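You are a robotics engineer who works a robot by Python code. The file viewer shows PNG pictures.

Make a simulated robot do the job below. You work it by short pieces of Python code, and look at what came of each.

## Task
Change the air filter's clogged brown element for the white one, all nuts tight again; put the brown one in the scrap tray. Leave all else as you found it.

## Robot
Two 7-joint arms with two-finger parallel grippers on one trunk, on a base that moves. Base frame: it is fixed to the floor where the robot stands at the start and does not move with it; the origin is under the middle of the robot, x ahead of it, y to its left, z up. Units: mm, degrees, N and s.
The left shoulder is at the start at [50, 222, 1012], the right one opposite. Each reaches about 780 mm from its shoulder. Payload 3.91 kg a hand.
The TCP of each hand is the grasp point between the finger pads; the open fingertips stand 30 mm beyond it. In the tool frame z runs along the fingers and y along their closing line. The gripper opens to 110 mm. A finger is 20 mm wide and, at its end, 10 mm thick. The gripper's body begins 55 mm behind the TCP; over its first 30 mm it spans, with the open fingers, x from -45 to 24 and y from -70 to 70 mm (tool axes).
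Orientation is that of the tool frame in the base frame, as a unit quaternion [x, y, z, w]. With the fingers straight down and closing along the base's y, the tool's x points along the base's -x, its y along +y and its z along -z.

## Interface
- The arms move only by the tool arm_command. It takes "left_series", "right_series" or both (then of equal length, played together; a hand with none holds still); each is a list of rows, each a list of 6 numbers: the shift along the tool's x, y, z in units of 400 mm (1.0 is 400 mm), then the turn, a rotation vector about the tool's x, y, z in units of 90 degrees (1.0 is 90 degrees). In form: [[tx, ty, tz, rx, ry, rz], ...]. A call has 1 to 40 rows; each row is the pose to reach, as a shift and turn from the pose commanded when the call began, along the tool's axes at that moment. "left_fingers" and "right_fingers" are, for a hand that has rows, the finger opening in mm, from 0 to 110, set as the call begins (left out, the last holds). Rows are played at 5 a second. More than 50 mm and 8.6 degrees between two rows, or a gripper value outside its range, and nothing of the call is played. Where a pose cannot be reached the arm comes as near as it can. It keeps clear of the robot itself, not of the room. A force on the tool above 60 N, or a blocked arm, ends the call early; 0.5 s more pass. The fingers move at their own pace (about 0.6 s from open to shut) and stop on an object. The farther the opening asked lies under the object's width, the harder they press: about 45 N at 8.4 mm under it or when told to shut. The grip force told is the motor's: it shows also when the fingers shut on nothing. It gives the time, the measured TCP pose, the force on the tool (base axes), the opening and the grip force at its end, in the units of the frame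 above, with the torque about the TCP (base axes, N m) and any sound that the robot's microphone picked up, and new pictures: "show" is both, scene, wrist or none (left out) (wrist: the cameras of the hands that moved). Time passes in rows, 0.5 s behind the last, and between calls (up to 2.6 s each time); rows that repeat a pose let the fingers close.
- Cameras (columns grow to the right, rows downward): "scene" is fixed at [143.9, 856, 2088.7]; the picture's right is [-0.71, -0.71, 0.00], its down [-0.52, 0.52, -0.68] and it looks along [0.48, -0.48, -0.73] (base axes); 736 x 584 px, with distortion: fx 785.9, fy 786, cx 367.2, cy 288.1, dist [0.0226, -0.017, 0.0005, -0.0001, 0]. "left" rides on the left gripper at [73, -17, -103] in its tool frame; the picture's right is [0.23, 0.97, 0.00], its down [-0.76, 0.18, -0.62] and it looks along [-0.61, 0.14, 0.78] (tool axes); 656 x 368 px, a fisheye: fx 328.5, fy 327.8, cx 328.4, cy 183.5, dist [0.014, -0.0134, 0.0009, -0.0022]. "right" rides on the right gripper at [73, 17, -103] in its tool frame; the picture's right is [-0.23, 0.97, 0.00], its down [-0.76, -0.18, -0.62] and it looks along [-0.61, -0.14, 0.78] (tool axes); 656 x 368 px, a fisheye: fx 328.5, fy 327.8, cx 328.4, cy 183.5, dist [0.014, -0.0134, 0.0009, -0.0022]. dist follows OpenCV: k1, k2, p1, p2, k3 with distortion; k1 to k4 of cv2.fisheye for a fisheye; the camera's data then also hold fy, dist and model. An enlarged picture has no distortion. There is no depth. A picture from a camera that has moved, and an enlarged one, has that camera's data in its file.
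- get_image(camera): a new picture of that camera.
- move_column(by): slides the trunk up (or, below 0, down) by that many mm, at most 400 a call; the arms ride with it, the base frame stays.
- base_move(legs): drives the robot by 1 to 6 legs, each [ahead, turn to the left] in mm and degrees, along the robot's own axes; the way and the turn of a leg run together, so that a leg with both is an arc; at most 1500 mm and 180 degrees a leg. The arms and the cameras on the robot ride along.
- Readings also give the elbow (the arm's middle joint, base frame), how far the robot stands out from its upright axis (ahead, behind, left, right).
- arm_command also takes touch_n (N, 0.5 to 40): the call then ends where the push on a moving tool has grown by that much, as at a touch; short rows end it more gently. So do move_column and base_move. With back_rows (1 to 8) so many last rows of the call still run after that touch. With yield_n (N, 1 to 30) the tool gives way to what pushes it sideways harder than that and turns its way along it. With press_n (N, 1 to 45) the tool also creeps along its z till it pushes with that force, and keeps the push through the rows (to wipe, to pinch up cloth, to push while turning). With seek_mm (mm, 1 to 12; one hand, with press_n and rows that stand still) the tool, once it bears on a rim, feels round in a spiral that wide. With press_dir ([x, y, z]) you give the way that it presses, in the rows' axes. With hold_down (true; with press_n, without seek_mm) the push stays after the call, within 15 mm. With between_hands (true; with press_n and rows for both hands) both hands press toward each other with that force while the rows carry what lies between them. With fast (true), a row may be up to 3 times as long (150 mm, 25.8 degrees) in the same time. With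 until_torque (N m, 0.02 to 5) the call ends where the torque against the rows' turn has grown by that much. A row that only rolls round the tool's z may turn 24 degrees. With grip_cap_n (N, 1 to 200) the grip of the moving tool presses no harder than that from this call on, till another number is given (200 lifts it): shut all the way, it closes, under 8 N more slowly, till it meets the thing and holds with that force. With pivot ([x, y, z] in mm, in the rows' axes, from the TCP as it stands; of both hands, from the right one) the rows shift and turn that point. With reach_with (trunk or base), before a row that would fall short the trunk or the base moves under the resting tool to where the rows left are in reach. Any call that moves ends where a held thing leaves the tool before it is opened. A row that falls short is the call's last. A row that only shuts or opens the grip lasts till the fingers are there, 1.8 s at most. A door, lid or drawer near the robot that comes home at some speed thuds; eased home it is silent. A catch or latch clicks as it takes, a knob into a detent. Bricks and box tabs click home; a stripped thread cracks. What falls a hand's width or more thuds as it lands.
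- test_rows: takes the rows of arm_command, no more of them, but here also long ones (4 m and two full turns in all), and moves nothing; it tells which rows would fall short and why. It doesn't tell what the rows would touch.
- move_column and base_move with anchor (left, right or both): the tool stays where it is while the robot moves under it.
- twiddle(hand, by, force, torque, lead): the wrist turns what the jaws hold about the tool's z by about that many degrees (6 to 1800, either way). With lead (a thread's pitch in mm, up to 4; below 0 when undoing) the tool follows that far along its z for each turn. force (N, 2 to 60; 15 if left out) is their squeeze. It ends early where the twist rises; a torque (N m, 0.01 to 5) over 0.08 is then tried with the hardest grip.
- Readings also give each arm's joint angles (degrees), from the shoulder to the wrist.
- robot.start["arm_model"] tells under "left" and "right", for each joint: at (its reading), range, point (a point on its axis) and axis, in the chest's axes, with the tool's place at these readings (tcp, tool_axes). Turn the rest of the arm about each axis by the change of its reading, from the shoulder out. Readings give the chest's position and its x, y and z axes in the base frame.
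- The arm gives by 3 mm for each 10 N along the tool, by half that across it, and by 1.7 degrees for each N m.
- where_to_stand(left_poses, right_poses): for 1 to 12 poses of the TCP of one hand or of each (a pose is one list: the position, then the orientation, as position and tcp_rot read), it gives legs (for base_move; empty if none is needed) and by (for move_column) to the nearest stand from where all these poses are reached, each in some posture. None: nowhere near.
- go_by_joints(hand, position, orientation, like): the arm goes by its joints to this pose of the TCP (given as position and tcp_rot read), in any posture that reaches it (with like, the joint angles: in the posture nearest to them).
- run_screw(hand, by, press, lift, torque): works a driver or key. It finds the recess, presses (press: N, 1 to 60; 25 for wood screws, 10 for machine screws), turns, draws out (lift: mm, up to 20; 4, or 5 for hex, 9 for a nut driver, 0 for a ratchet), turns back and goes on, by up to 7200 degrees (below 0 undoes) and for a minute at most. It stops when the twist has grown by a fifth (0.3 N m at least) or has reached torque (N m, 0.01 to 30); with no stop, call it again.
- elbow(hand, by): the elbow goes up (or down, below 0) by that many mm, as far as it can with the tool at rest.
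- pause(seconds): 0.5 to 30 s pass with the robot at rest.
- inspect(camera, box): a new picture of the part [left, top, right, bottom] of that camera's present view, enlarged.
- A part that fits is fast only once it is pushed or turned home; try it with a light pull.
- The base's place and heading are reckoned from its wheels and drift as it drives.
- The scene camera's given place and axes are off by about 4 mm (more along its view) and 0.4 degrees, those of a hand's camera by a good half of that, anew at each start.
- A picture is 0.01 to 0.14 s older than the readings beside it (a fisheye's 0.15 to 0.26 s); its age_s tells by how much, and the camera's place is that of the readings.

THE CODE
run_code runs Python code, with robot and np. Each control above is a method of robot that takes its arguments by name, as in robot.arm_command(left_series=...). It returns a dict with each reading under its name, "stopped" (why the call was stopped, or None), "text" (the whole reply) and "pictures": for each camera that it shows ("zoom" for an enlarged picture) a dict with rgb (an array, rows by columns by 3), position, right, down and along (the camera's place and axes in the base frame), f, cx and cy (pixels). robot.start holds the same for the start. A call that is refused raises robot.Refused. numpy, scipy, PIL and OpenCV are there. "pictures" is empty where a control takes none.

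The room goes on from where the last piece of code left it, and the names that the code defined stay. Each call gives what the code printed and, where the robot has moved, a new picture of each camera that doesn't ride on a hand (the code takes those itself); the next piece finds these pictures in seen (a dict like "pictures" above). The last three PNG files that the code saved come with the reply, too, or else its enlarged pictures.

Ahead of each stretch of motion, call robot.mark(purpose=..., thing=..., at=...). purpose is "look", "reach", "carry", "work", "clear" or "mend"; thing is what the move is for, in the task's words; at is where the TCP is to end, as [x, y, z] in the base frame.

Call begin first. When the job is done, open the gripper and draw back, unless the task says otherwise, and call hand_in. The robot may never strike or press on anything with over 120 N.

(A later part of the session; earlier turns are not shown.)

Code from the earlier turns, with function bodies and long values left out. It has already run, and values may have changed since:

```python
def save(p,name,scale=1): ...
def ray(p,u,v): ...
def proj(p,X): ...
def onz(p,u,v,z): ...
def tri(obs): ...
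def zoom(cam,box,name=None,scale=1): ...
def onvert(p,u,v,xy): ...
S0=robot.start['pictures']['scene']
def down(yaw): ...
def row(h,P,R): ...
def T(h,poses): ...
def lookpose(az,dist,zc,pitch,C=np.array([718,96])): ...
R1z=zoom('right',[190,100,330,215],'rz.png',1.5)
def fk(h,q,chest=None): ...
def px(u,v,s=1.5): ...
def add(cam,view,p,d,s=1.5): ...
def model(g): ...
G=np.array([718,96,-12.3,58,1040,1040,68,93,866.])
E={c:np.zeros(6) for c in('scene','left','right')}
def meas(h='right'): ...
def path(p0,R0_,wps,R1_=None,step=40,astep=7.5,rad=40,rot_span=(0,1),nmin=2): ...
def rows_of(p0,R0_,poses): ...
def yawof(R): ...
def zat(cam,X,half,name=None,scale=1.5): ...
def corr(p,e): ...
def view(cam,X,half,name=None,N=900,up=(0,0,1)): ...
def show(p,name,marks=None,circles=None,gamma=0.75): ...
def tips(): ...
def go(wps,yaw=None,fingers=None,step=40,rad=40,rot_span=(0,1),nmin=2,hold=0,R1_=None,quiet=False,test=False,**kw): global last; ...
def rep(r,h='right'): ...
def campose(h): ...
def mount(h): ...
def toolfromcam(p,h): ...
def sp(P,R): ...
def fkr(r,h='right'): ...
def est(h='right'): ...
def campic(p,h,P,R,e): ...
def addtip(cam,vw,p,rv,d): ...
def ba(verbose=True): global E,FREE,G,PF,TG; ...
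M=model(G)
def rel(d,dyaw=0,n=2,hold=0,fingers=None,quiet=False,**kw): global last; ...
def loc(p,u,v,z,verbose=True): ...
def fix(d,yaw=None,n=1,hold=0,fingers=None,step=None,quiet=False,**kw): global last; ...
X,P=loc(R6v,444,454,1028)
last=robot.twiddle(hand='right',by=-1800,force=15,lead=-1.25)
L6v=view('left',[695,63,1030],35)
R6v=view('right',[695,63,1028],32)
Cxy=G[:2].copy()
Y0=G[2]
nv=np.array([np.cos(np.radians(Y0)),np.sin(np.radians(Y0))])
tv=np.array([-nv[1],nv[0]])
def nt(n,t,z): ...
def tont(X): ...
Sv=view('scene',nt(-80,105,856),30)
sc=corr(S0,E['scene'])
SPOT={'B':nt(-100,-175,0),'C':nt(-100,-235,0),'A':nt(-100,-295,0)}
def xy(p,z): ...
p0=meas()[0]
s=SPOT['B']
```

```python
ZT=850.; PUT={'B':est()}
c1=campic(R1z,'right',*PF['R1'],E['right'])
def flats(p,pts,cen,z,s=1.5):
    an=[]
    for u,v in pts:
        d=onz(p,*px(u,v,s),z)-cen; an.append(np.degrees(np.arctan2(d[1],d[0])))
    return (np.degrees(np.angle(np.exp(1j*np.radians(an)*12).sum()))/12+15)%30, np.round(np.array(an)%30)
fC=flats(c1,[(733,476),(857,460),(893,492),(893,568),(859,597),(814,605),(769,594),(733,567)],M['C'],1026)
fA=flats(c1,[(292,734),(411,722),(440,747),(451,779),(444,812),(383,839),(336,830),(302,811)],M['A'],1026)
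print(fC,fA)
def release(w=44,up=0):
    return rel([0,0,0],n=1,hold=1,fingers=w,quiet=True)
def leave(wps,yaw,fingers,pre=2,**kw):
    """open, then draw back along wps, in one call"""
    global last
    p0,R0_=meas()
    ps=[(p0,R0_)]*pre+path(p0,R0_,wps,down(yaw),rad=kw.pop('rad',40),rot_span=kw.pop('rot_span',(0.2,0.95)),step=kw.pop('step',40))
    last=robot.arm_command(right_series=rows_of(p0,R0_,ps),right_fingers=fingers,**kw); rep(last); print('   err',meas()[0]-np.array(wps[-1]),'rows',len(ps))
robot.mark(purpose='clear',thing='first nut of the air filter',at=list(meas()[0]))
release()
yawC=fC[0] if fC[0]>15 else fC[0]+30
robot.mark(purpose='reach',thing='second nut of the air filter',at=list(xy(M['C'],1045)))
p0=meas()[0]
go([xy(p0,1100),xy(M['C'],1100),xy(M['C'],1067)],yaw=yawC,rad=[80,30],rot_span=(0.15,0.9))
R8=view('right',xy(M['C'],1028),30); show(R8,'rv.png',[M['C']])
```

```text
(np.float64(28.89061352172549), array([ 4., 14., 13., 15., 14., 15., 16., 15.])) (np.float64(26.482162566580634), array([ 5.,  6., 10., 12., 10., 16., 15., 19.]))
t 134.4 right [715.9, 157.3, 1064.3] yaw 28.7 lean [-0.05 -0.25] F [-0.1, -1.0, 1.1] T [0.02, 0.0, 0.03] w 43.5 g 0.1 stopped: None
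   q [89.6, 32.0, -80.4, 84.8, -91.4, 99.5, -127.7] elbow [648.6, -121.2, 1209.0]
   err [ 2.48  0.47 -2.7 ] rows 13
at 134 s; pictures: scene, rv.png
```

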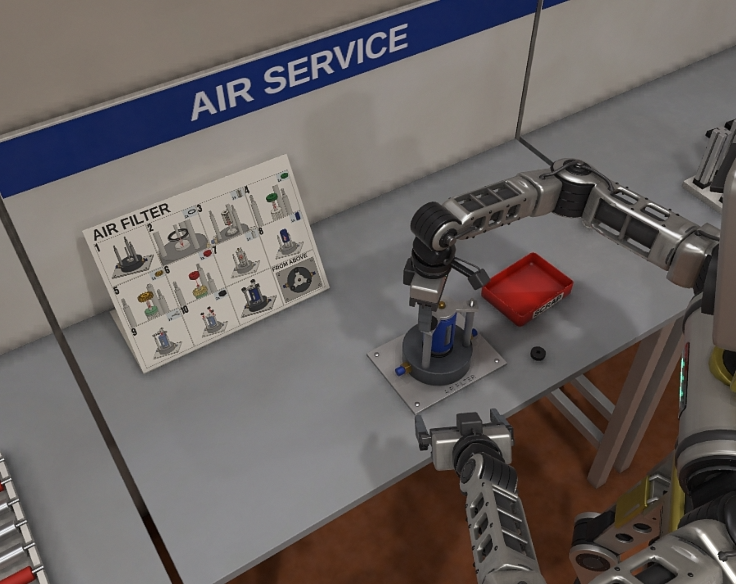

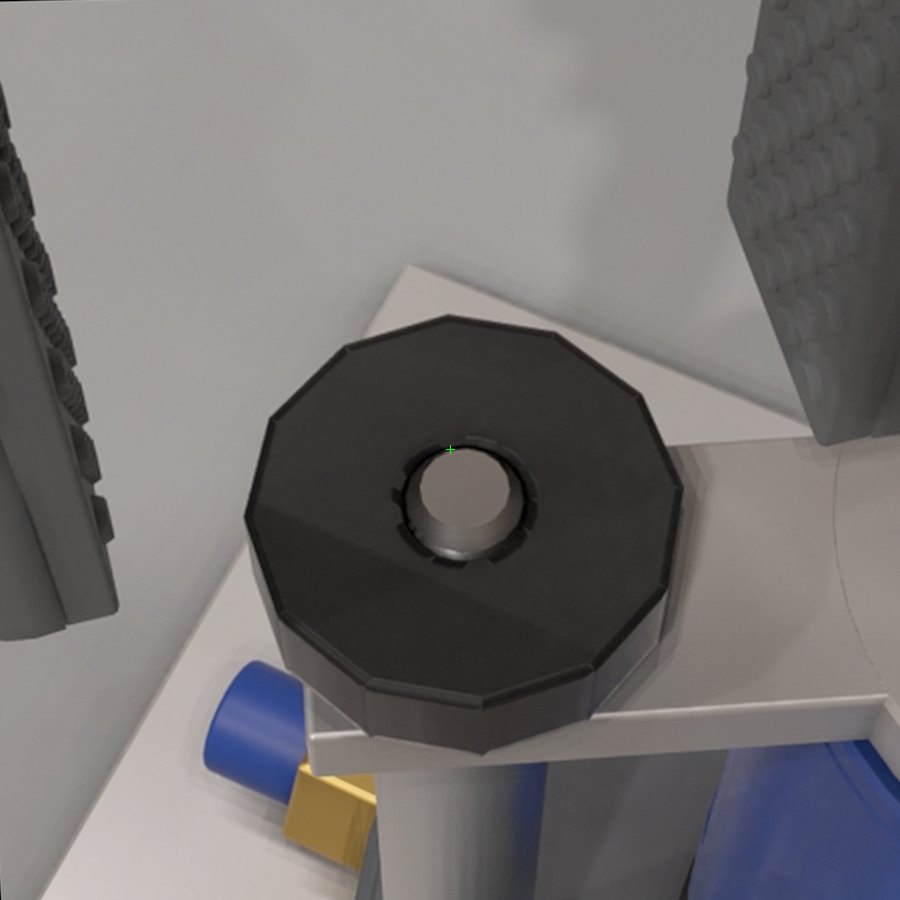

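```python
X,P=loc(R8,465,488,1028)
fix([X[0]-P[0],X[1]-P[1],1045.3-P[2]],n=3)
R9=view('right',xy(M['C'],1028),30); show(R9,'rv.png',[M['C']])
L9=view('left',xy(M['C'],1025),35); show(L9,'lv.png',[M['C']])
```

```text
point [ 712.03  154.87 1028.  ] tcp [ 715.01  157.56 1063.94] offset from axis [-3.   -2.54] offset from tcp [-2.98 -2.7 ]
t 135.5 right [710.8, 156.4, 1046.9] yaw 29.0 lean [ 0.28 -0.16] F [0.3, -0.7, -1.3] T [-0.02, 0.0, 0.01] w 43.5 g 0.0 stopped: None
   q [88.9, 32.8, -82.7, 86.5, -91.6, 96.7, -126.8] elbow [651.5, -122.6, 1202.5]
at 135 s; pictures: scene, rv.png, lv.png
```

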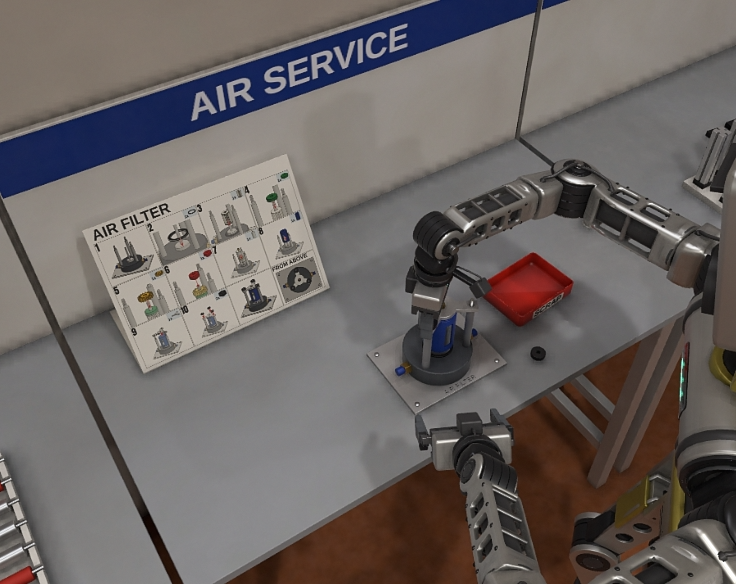

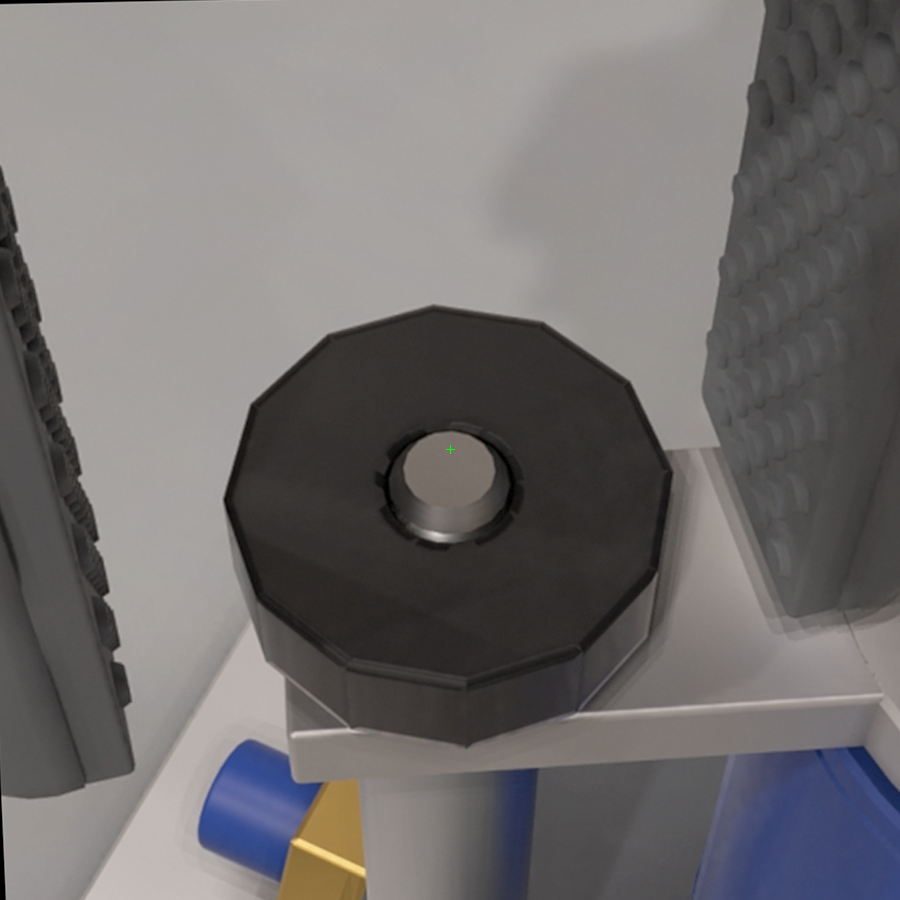

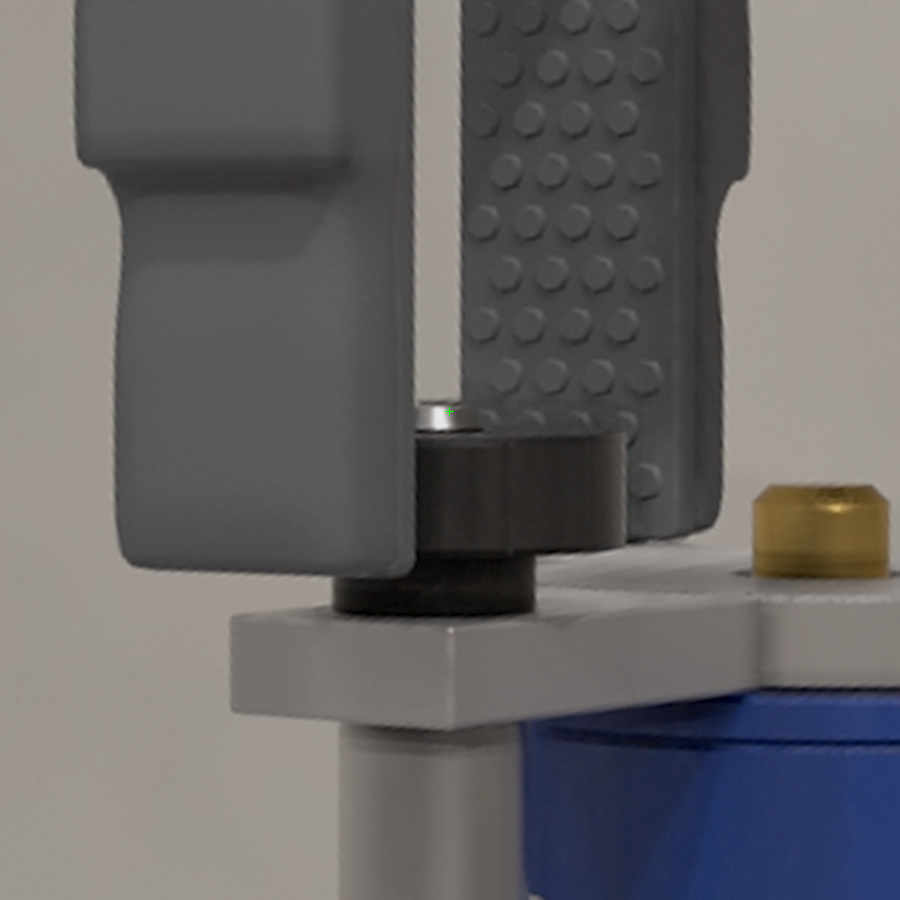

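```python
X,P=loc(R9,449,472,1028)
d=(X-P)[:2]
robot.mark(purpose='work',thing='second nut of the air filter',at=list(xy(M['C'],1055)))
if np.linalg.norm(d)>1.0: fix([d[0],d[1],-1],fingers=36)
last=robot.twiddle(hand='right',by=-1800,force=20,lead=-1.25); rep(last)
R9=view('right',xy(M['C'],1030),30); show(R9,'rv.png',[M['C']])
L9=view('left',xy(M['C'],1028),35); show(L9,'lv.png',[M['C']])
```

```text
point [ 712.25  155.97 1028.  ] tcp [ 710.59  156.68 1047.14] offset from axis [ 1.58 -0.66] offset from tcp [ 1.65 -0.7 ]
t 136.0 right [712.1, 155.6, 1046.0] yaw 28.7 lean [-0.06  0.22] F [-0.5, 0.6, 0.1] T [-0.02, -0.02, -0.02] w 35.6 g 0.1 stopped: None
   q [88.6, 33.0, -82.5, 86.3, -91.4, 96.4, -127.2] elbow [648.8, -126.7, 1204.6]
t 205.4 right [713.5, 154.9, 1048.7] yaw 48.5 lean [ 0.3  -0.11] F [-0.9, 0.6, 0.6] T [0.0, -0.01, -0.02] w 45.2 g 0.1 stopped: None
   q [85.9, 32.4, -78.0, 86.0, -94.4, 99.5, -147.2] elbow [648.6, -119.1, 1190.4]
   >> fingers rolled: -920.0
   >> strokes: 6
at 205 s; pictures: scene, rv.png, lv.png
```

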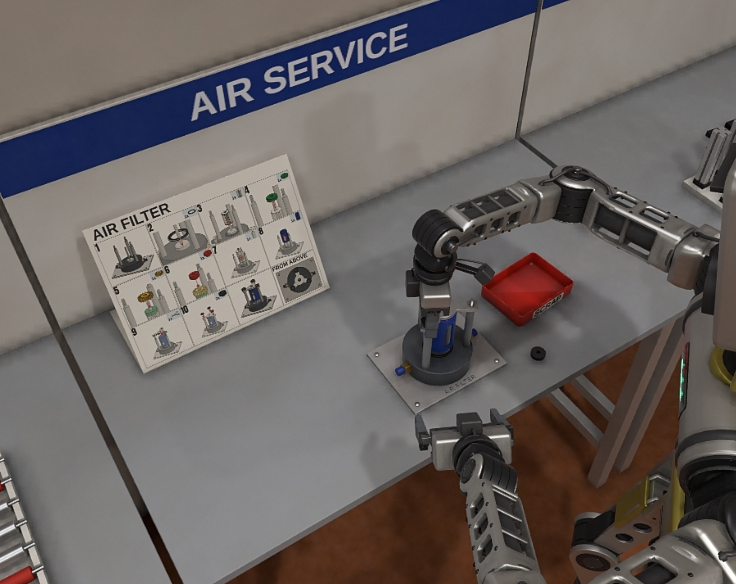

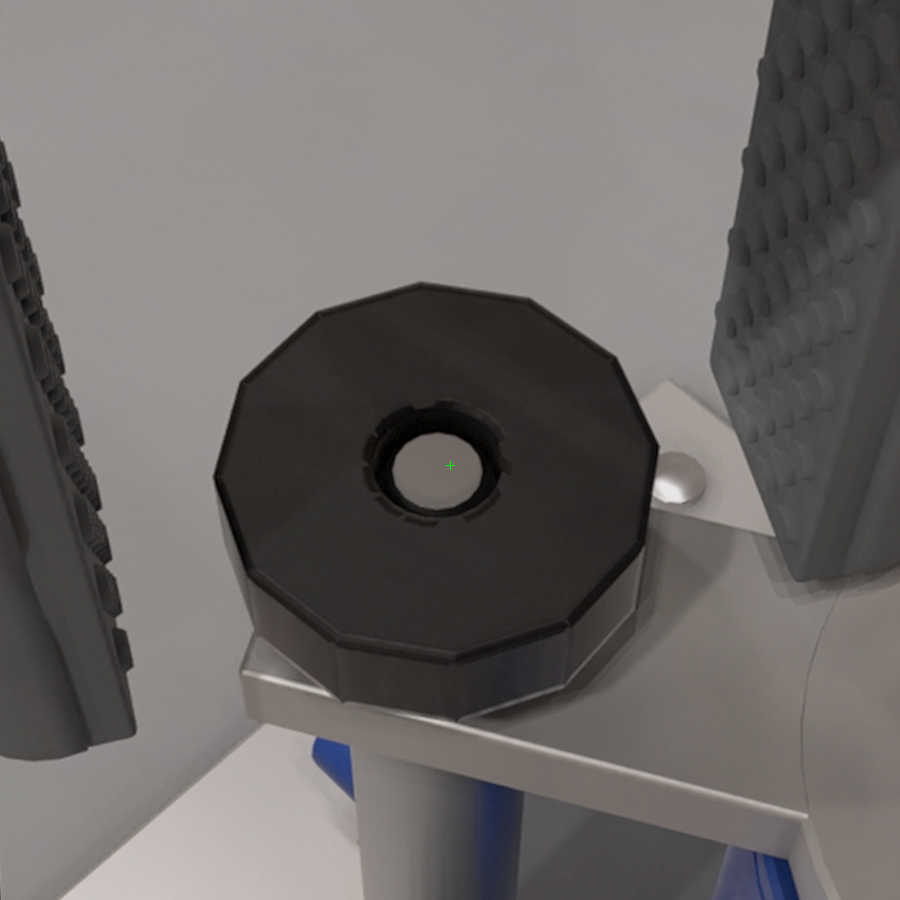

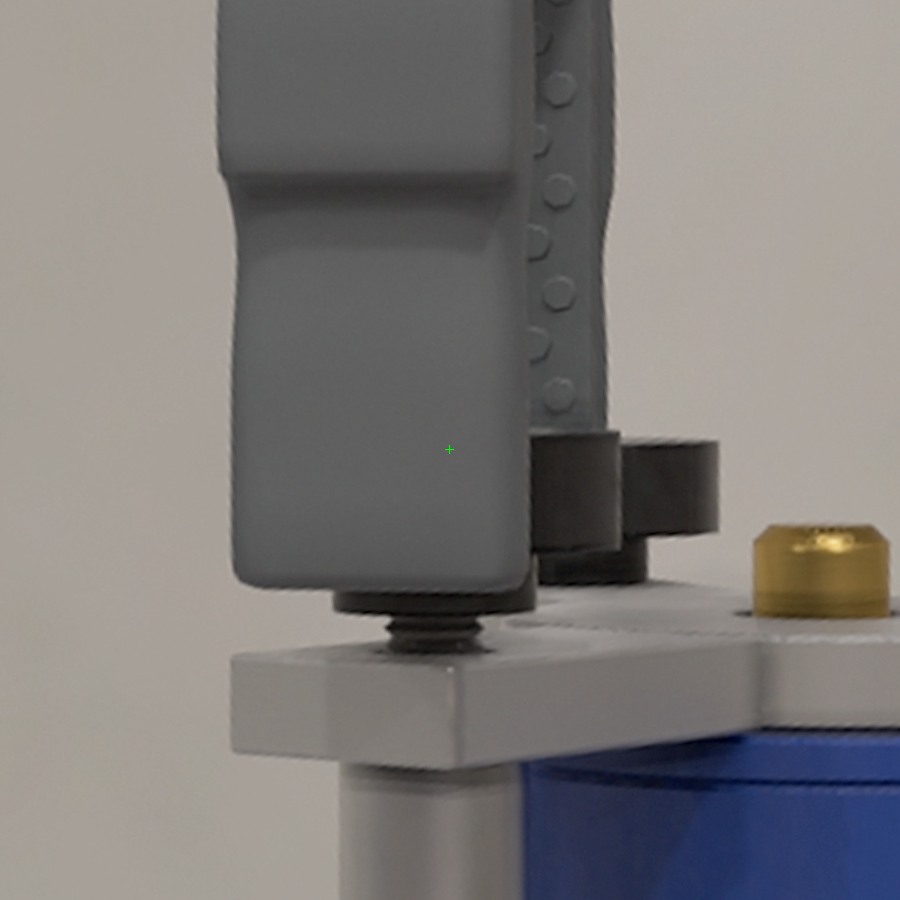

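```python
X,P=loc(R9,437,471,1028)
last=robot.twiddle(hand='right',by=-1800,force=15,lead=-1.25); rep(last)
R9=view('right',xy(M['C'],1034),30); show(R9,'rv.png',[M['C']])
L9=view('left',xy(M['C'],1028),35); show(L9,'lv.png',[M['C']])
```

```text
point [ 713.15  156.03 1028.  ] tcp [ 713.39  156.15 1048.32] offset from axis [-0.32 -0.09] offset from tcp [-0.24 -0.12]
t 248.6 right [713.8, 155.0, 1055.2] yaw 48.7 lean [-0.2   0.16] F [0.1, 0.2, -0.3] T [0.0, -0.01, -0.01] w 29.3 g 12.1 stopped: it has come off its thread and is still held
   q [86.1, 32.3, -77.0, 85.6, -94.0, 100.5, -147.5] elbow [648.7, -121.7, 1193.1]
   >> fingers rolled: -540.0
   >> strokes: 4
   >> stopped: it has come off its thread and is still held
at 249 s; pictures: scene, rv.png, lv.png
```

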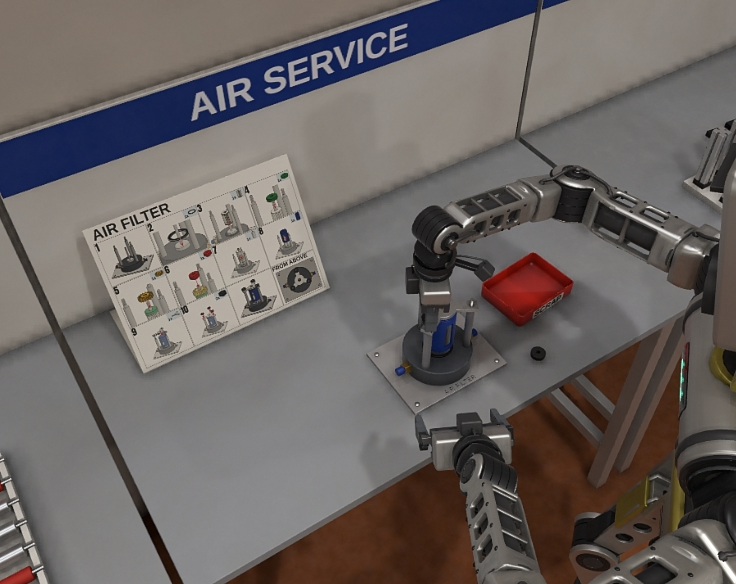

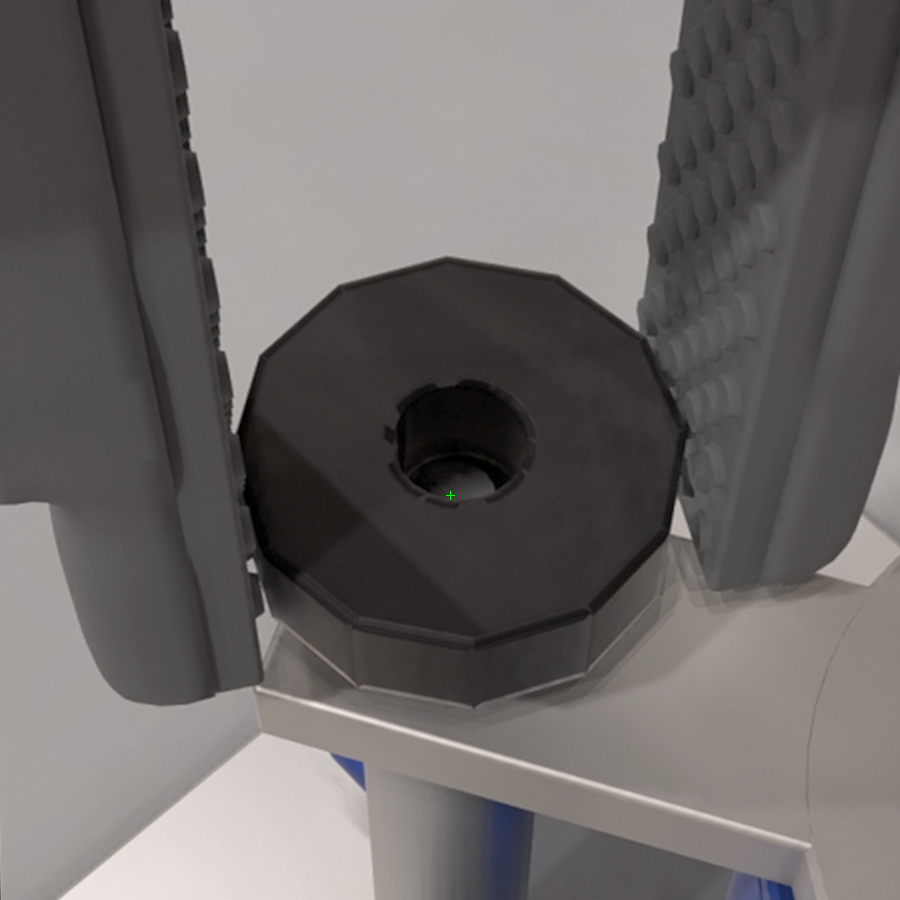

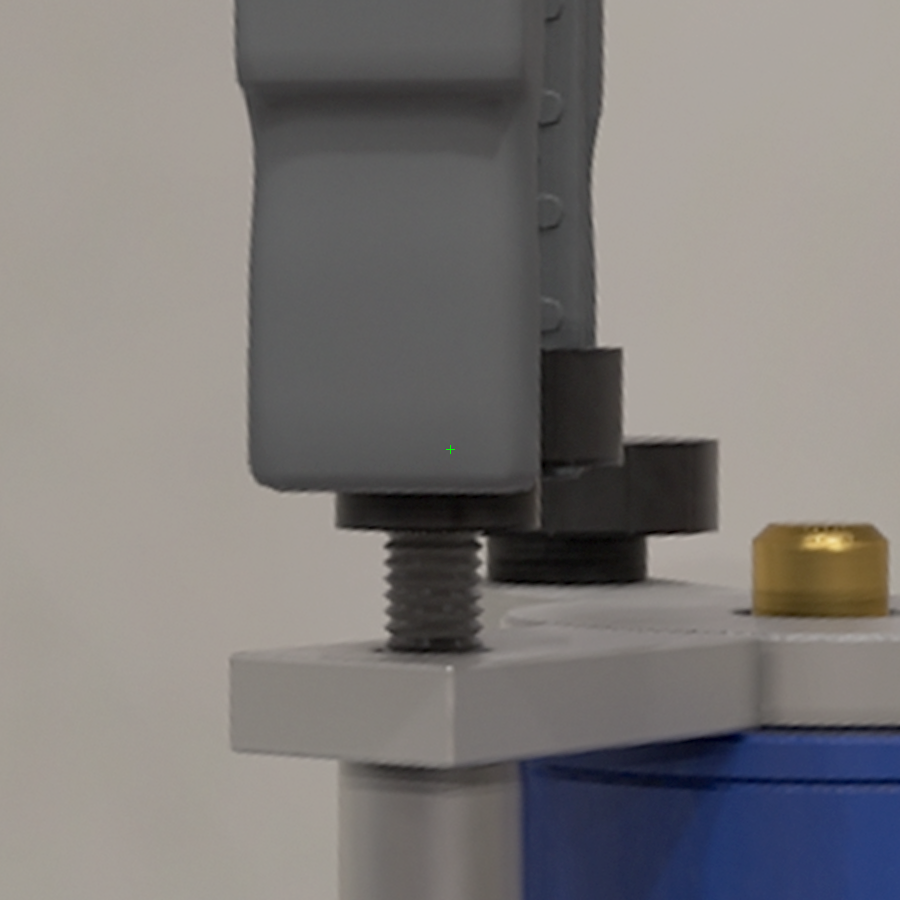

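```python
def put_small(key,name,lift=32,zc=1080,ztouch=883,yaw=20,rad2=70):
    p0=meas()[0]; s=SPOT[key]
    robot.mark(purpose='carry',thing=name,at=list(xy(s,ztouch)))
    go([p0+[0,0,lift],xy(s,zc),xy(s,ztouch+9)],yaw=yaw,rad=[lift*0.5,rad2],rot_span=(0.12,0.85))
    rel([0,0,-15],n=4,touch_n=2.5)
    PUT[key]=est(); print(key,PUT[key][0])
    return last['stopped'] is not None and abs(PUT[key][0][2]-ztouch)<3
ok=put_small('C','second nut of the air filter')
if ok:
    robot.mark(purpose='clear',thing='second nut of the air filter',at=list(meas()[0])); release()
    robot.mark(purpose='reach',thing='third nut of the air filter',at=list(xy(M['A'],1045)))
    p0=meas()[0]
    go([xy(p0,1105),xy(M['A'],1100),xy(M['A'],1067)],yaw=28.5,rad=[80,30],rot_span=(0.15,0.9))
    R8=view('right',xy(M['A'],1028),30); show(R8,'rv.png',[M['A']])
```

```text
t 251.7 right [586.9, -105.0, 890.8] yaw 19.6 lean [-0.23 -0.04] F [0.1, -0.1, 0.1] T [-0.01, -0.01, 0.01] w 28.4 g 43.6 stopped: None
   q [61.6, 86.6, -91.4, 134.0, -112.7, 70.3, -119.8] elbow [525.5, -368.3, 1185.5]
   err [ 1.32  0.46 -1.2 ] rows 14
t 253.1 right [586.2, -106.7, 883.0] yaw 19.7 lean [-0.23 -0.04] F [0.4, -0.2, 1.5] T [0.01, -0.02, 0.01] w 28.4 g 43.7 stopped: stopped in row 4 (right hand): the force on the tool changed by as much as was asked; the commanded pose now lies on the row's line, as far along as the tool got
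   q [60.4, 86.0, -92.0, 133.4, -114.1, 69.3, -119.4] elbow [524.8, -364.1, 1184.1]
   >> stopped in row 4 (right hand): the force on the tool changed by as much as was asked; the commanded pose now lies on the row's line, as far along as the tool got
C [ 585.33 -104.91  883.34]
t 257.0 right [782.5, 96.9, 1068.7] yaw 28.5 lean [0.11 0.03] F [0.7, -0.2, -0.1] T [-0.03, -0.02, -0.02] w 43.7 g 0.1 stopped: None
   q [88.5, 38.3, -76.8, 76.5, -94.1, 101.6, -142.4] elbow [647.8, -150.4, 1201.6]
   err [-2.17  3.32  1.7 ] rows 14
at 257 s; pictures: scene, rv.png
```

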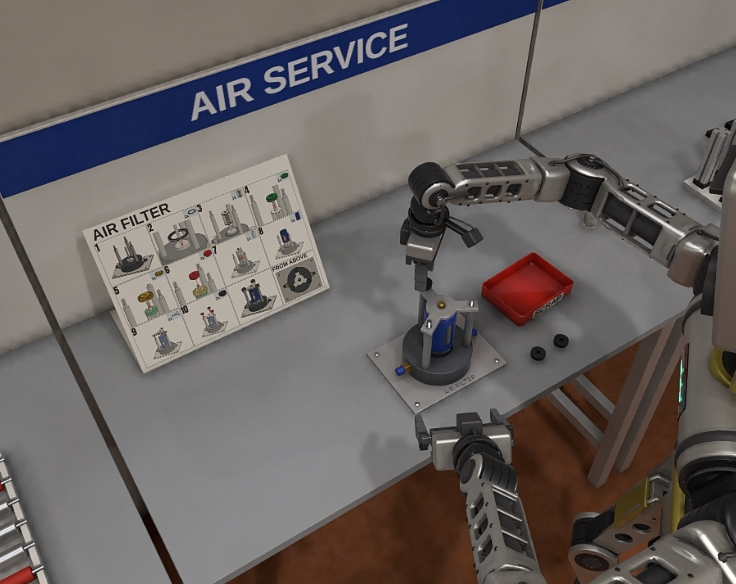

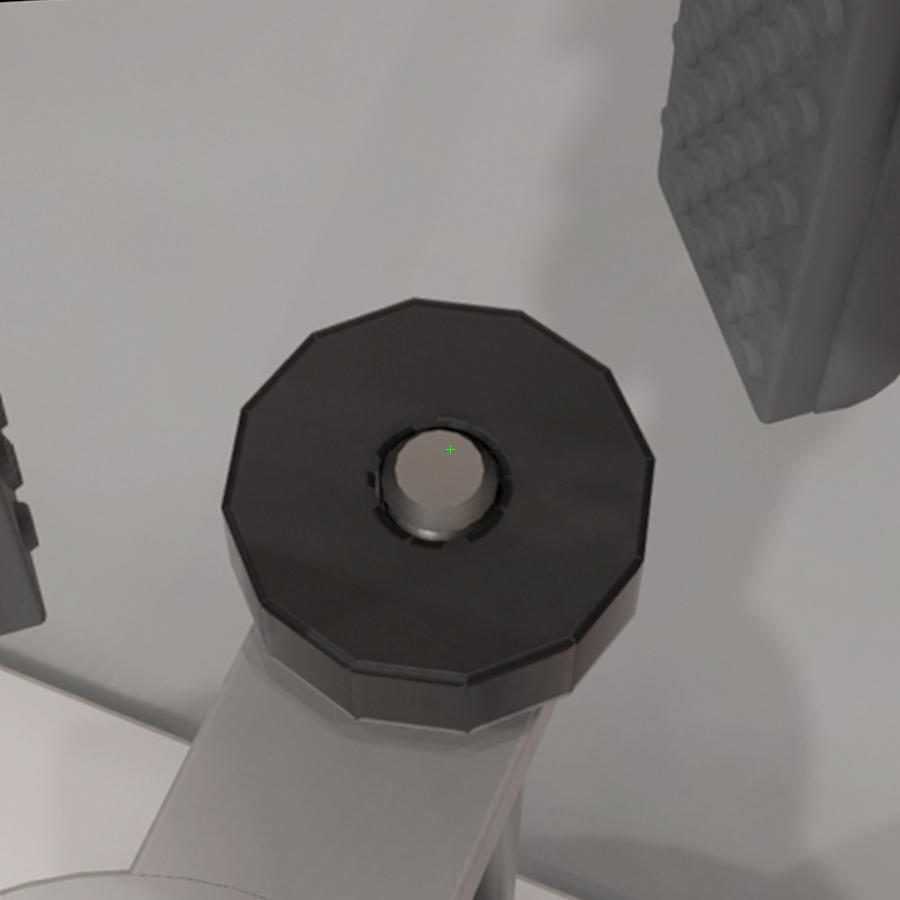

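```python
def go(wps,yaw=None,fingers=None,step=40,rad=40,rot_span=(0,1),nmin=2,hold=0,R1_=None,quiet=False,test=False,**kw):
    global last
    p0,R0_=est()
    if R1_ is None: R1_=down(yawof(R0_) if yaw is None else yaw)
    ps=path(p0,R0_,wps,R1_,step=step,rad=rad,rot_span=rot_span,nmin=nmin)
    ps+= [ps[-1]]*hold
    rows=rows_of(p0,R0_,ps)
    t=robot.test_rows(right_series=rows)['text']
    if test: print(len(rows),t); return
    assert 'every row is in reach' in t, t
    if fingers is not None: kw['right_fingers']=fingers
    last=robot.arm_command(right_series=rows,**kw)
    if not quiet: rep(last); print('   err',est()[0]-np.array(wps[-1]),'rows',len(rows))
    return last
def put_small(key,name,lift=32,zc=1080,ztouch=883,yaw=20,rad2=70):
    p0=est()[0]; s=SPOT[key]
    robot.mark(purpose='carry',thing=name,at=list(xy(s,ztouch)))
    go([p0+[0,0,lift],xy(s,zc),xy(s,ztouch+9)],yaw=yaw,rad=[lift*0.5,rad2],rot_span=(0.12,0.85))
    rel([0,0,-15],n=4,touch_n=2.5)
    PUT[key]=est(); print(key,PUT[key][0])
    return last['stopped'] is not None and abs(PUT[key][0][2]-ztouch)<3
X,P=loc(R8,439,470,1028)
fix([X[0]-P[0],X[1]-P[1],1045.3-P[2]],n=3,fingers=38)
R9=view('right',xy(M['A'],1028),30); show(R9,'rv.png',[M['A']])
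L9=view('left',xy(M['A'],1025),35); show(L9,'lv.png',[M['A']])
```

```text
point [ 782.86   93.19 1028.  ] tcp [ 782.07   97.53 1068.93] offset from axis [ 0.74 -4.4 ] offset from tcp [ 0.79 -4.34]
t 258.0 right [784.2, 91.3, 1046.8] yaw 28.4 lean [0.22 0.06] F [0.5, -0.1, -1.0] T [-0.03, 0.0, 0.0] w 37.6 g 0.0 stopped: None
   q [86.1, 39.6, -77.4, 77.7, -95.3, 99.0, -142.7] elbow [644.9, -160.9, 1192.0]
at 258 s; pictures: scene, rv.png, lv.png
```

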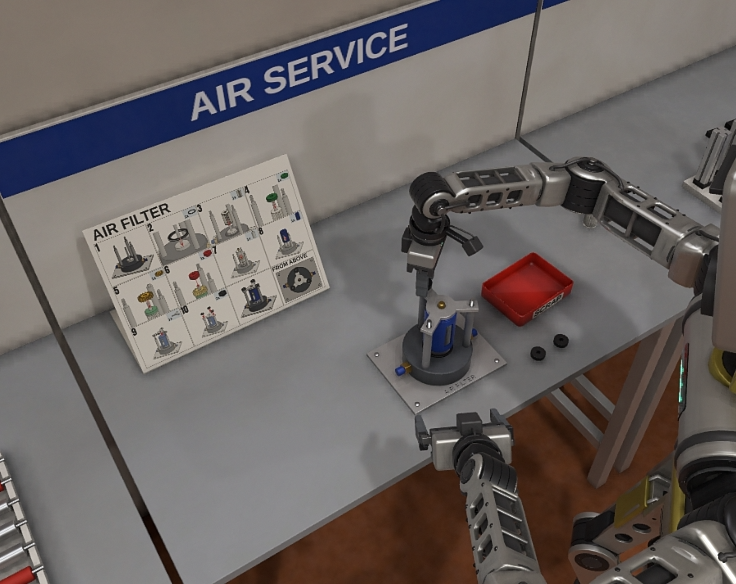

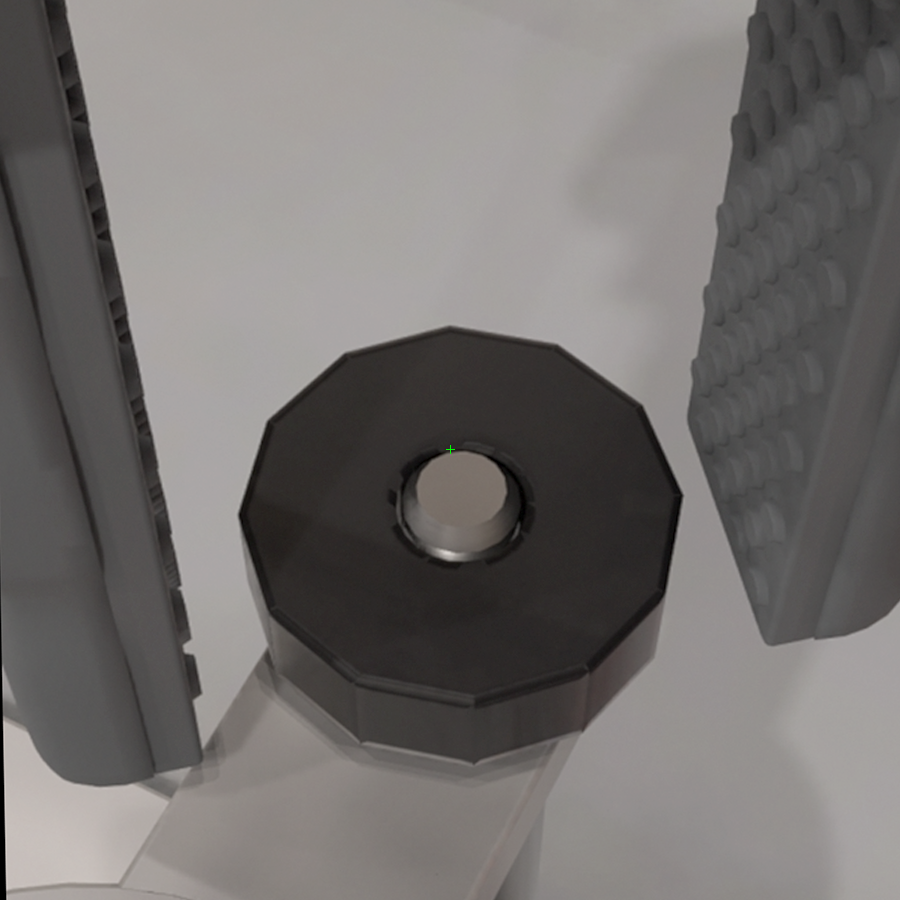

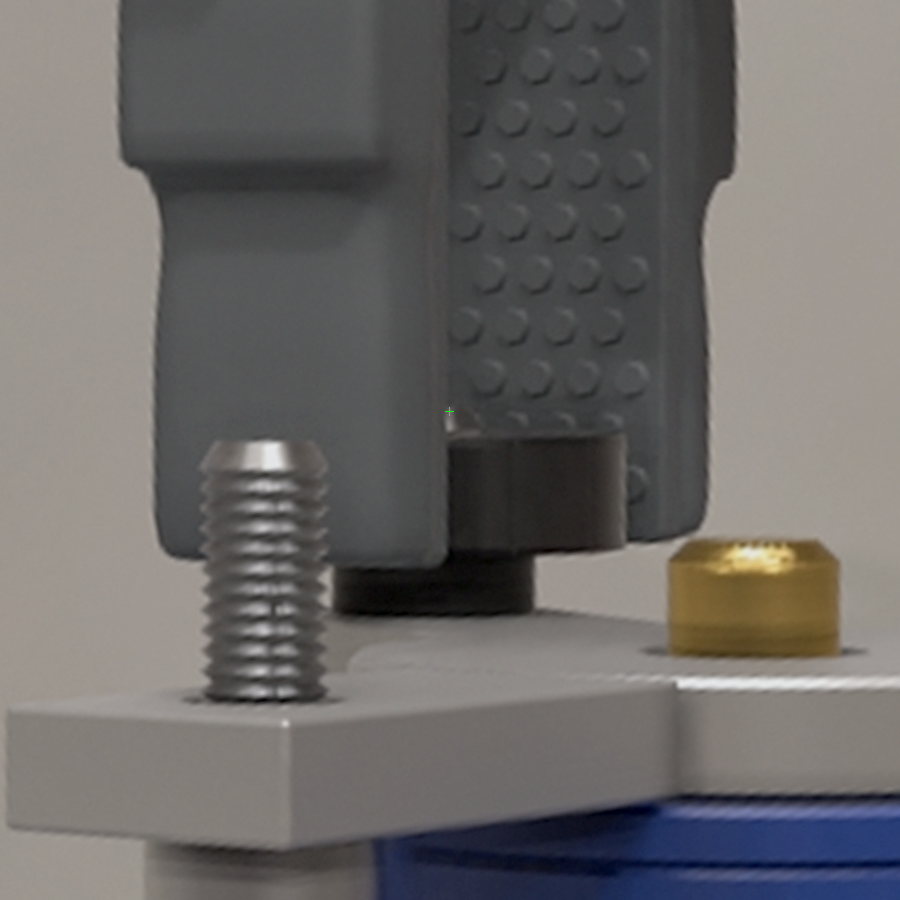

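```python
X,P=loc(R9,461,491,1028)
d=(X-P)[:2]
robot.mark(purpose='work',thing='third nut of the air filter',at=list(xy(M['A'],1055)))
if np.linalg.norm(d)>1.2: fix([d[0],d[1],-1],fingers=34)
for k in range(2):
    last=robot.twiddle(hand='right',by=-1800,force=20 if k==0 else 15,lead=-1.25); rep(last)
    if last['stopped']: break
    if np.abs(np.degrees(meas()[1].apply([0,0,1])[:2])).max()>0.7: break
R9=view('right',xy(M['A'],1034),30); show(R9,'rv.png',[M['A']])
L9=view('left',xy(M['A'],1028),35); show(L9,'lv.png',[M['A']])
```

```text
point [ 783.4    91.84 1028.  ] tcp [ 782.97   91.86 1046.51] offset from axis [ 0.39 -0.05] offset from tcp [ 0.44 -0.02]
t 326.6 right [784.9, 92.8, 1049.6] yaw 38.4 lean [-0.09  0.94] F [1.3, -0.1, 0.3] T [0.03, 0.01, -0.01] w 44.8 g 0.2 stopped: None
   q [85.1, 39.5, -75.0, 77.3, -95.9, 99.9, -153.4] elbow [646.2, -158.0, 1188.7]
   >> fingers rolled: -910.0
   >> strokes: 6
at 327 s; pictures: scene, rv.png, lv.png
```

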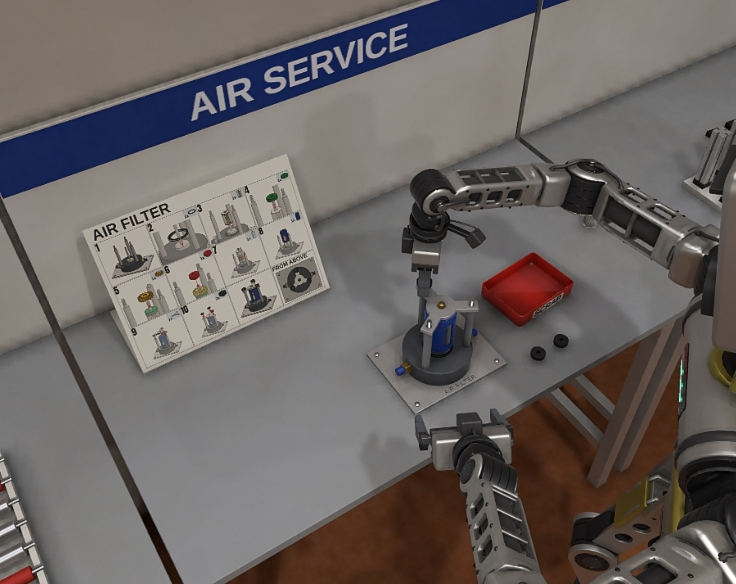

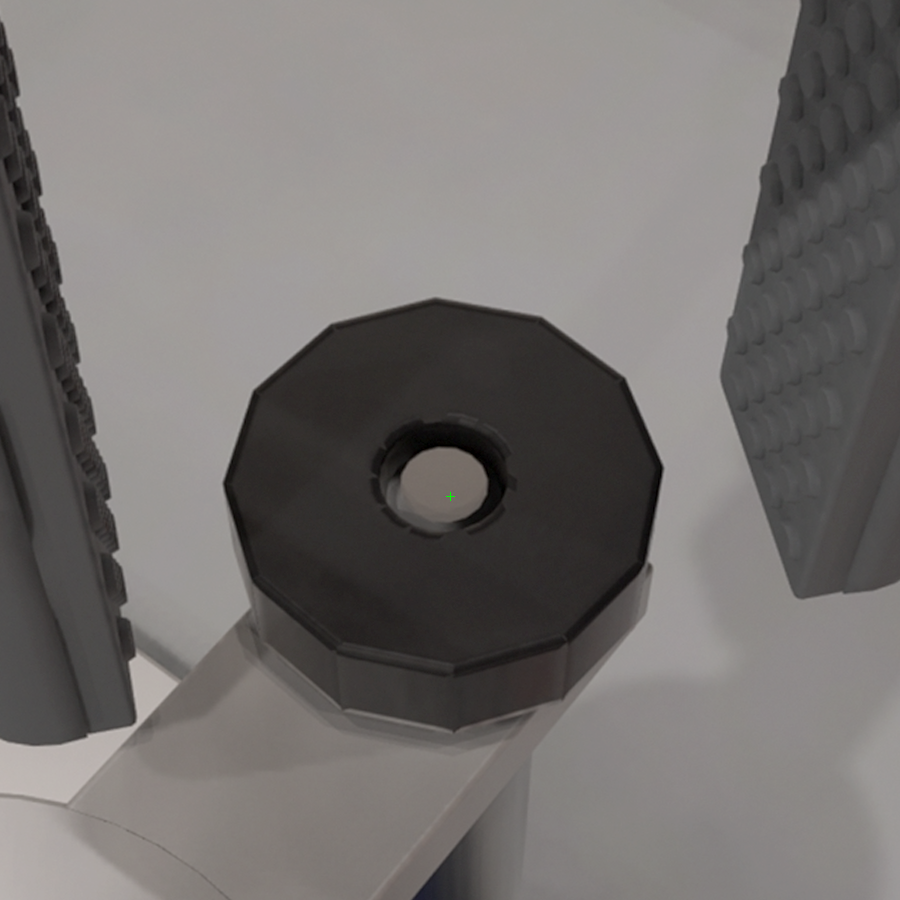

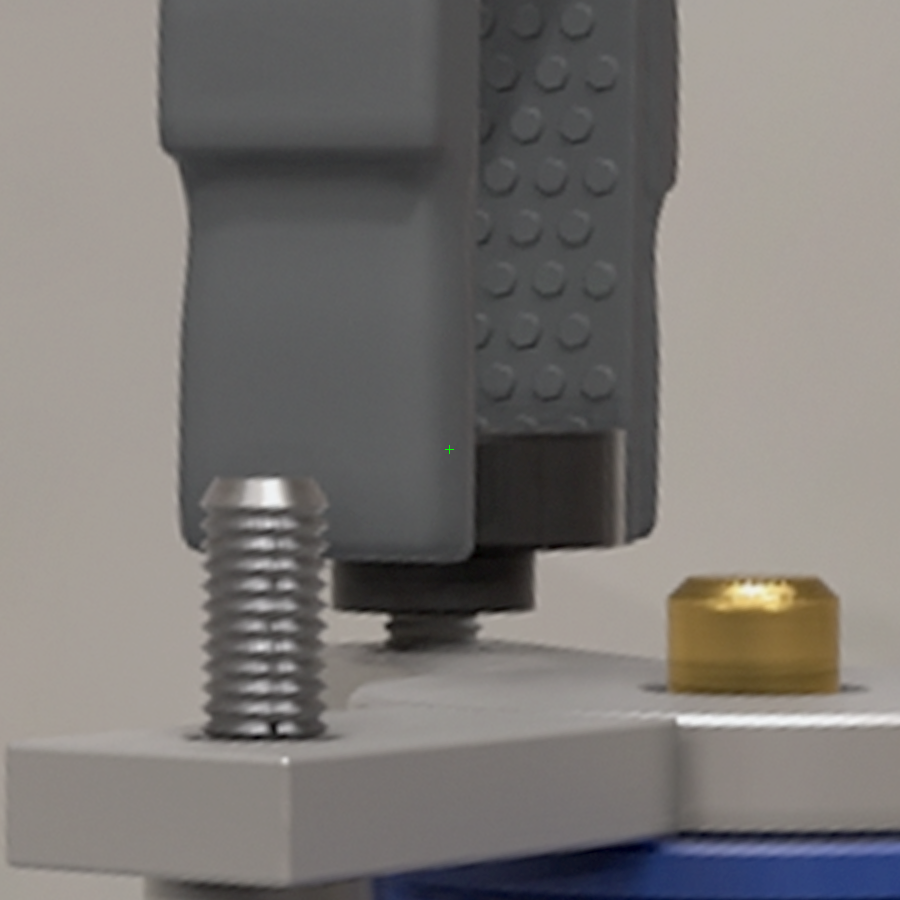

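```python
X,P=loc(R9,443,485,1028)
fix([X[0]-P[0],X[1]-P[1],-1.5],fingers=36)
last=robot.twiddle(hand='right',by=-1800,force=15,lead=-1.25); rep(last)
R9=view('right',xy(M['A'],1034),30); show(R9,'rv.png',[M['A']])
L9=view('left',xy(M['A'],1028),35); show(L9,'lv.png',[M['A']])
```

```text
point [ 784.57   93.54 1028.  ] tcp [ 784.62   93.01 1050.46] offset from axis [-0.    0.17] offset from tcp [-0.05  0.54]
t 327.3 right [784.5, 92.5, 1047.8] yaw 38.5 lean [-0.11  0.32] F [0.0, 0.1, 0.4] T [0.02, 0.0, -0.04] w 36.0 g 0.1 stopped: None
   q [85.1, 39.1, -75.4, 77.1, -96.1, 100.2, -153.2] elbow [649.7, -159.9, 1189.9]
t 395.9 right [784.4, 92.2, 1056.1] yaw 29.2 lean [0.22 0.06] F [0.3, -0.3, 0.4] T [0.01, -0.02, -0.03] w 29.0 g 12.0 stopped: it has come off its thread and is still held
   q [85.8, 39.0, -74.9, 77.1, -96.2, 101.2, -143.9] elbow [647.2, -156.7, 1195.0]
   >> fingers rolled: -890.0
   >> strokes: 6
   >> stopped: it has come off its thread and is still held
at 396 s; pictures: scene, rv.png, lv.png
```

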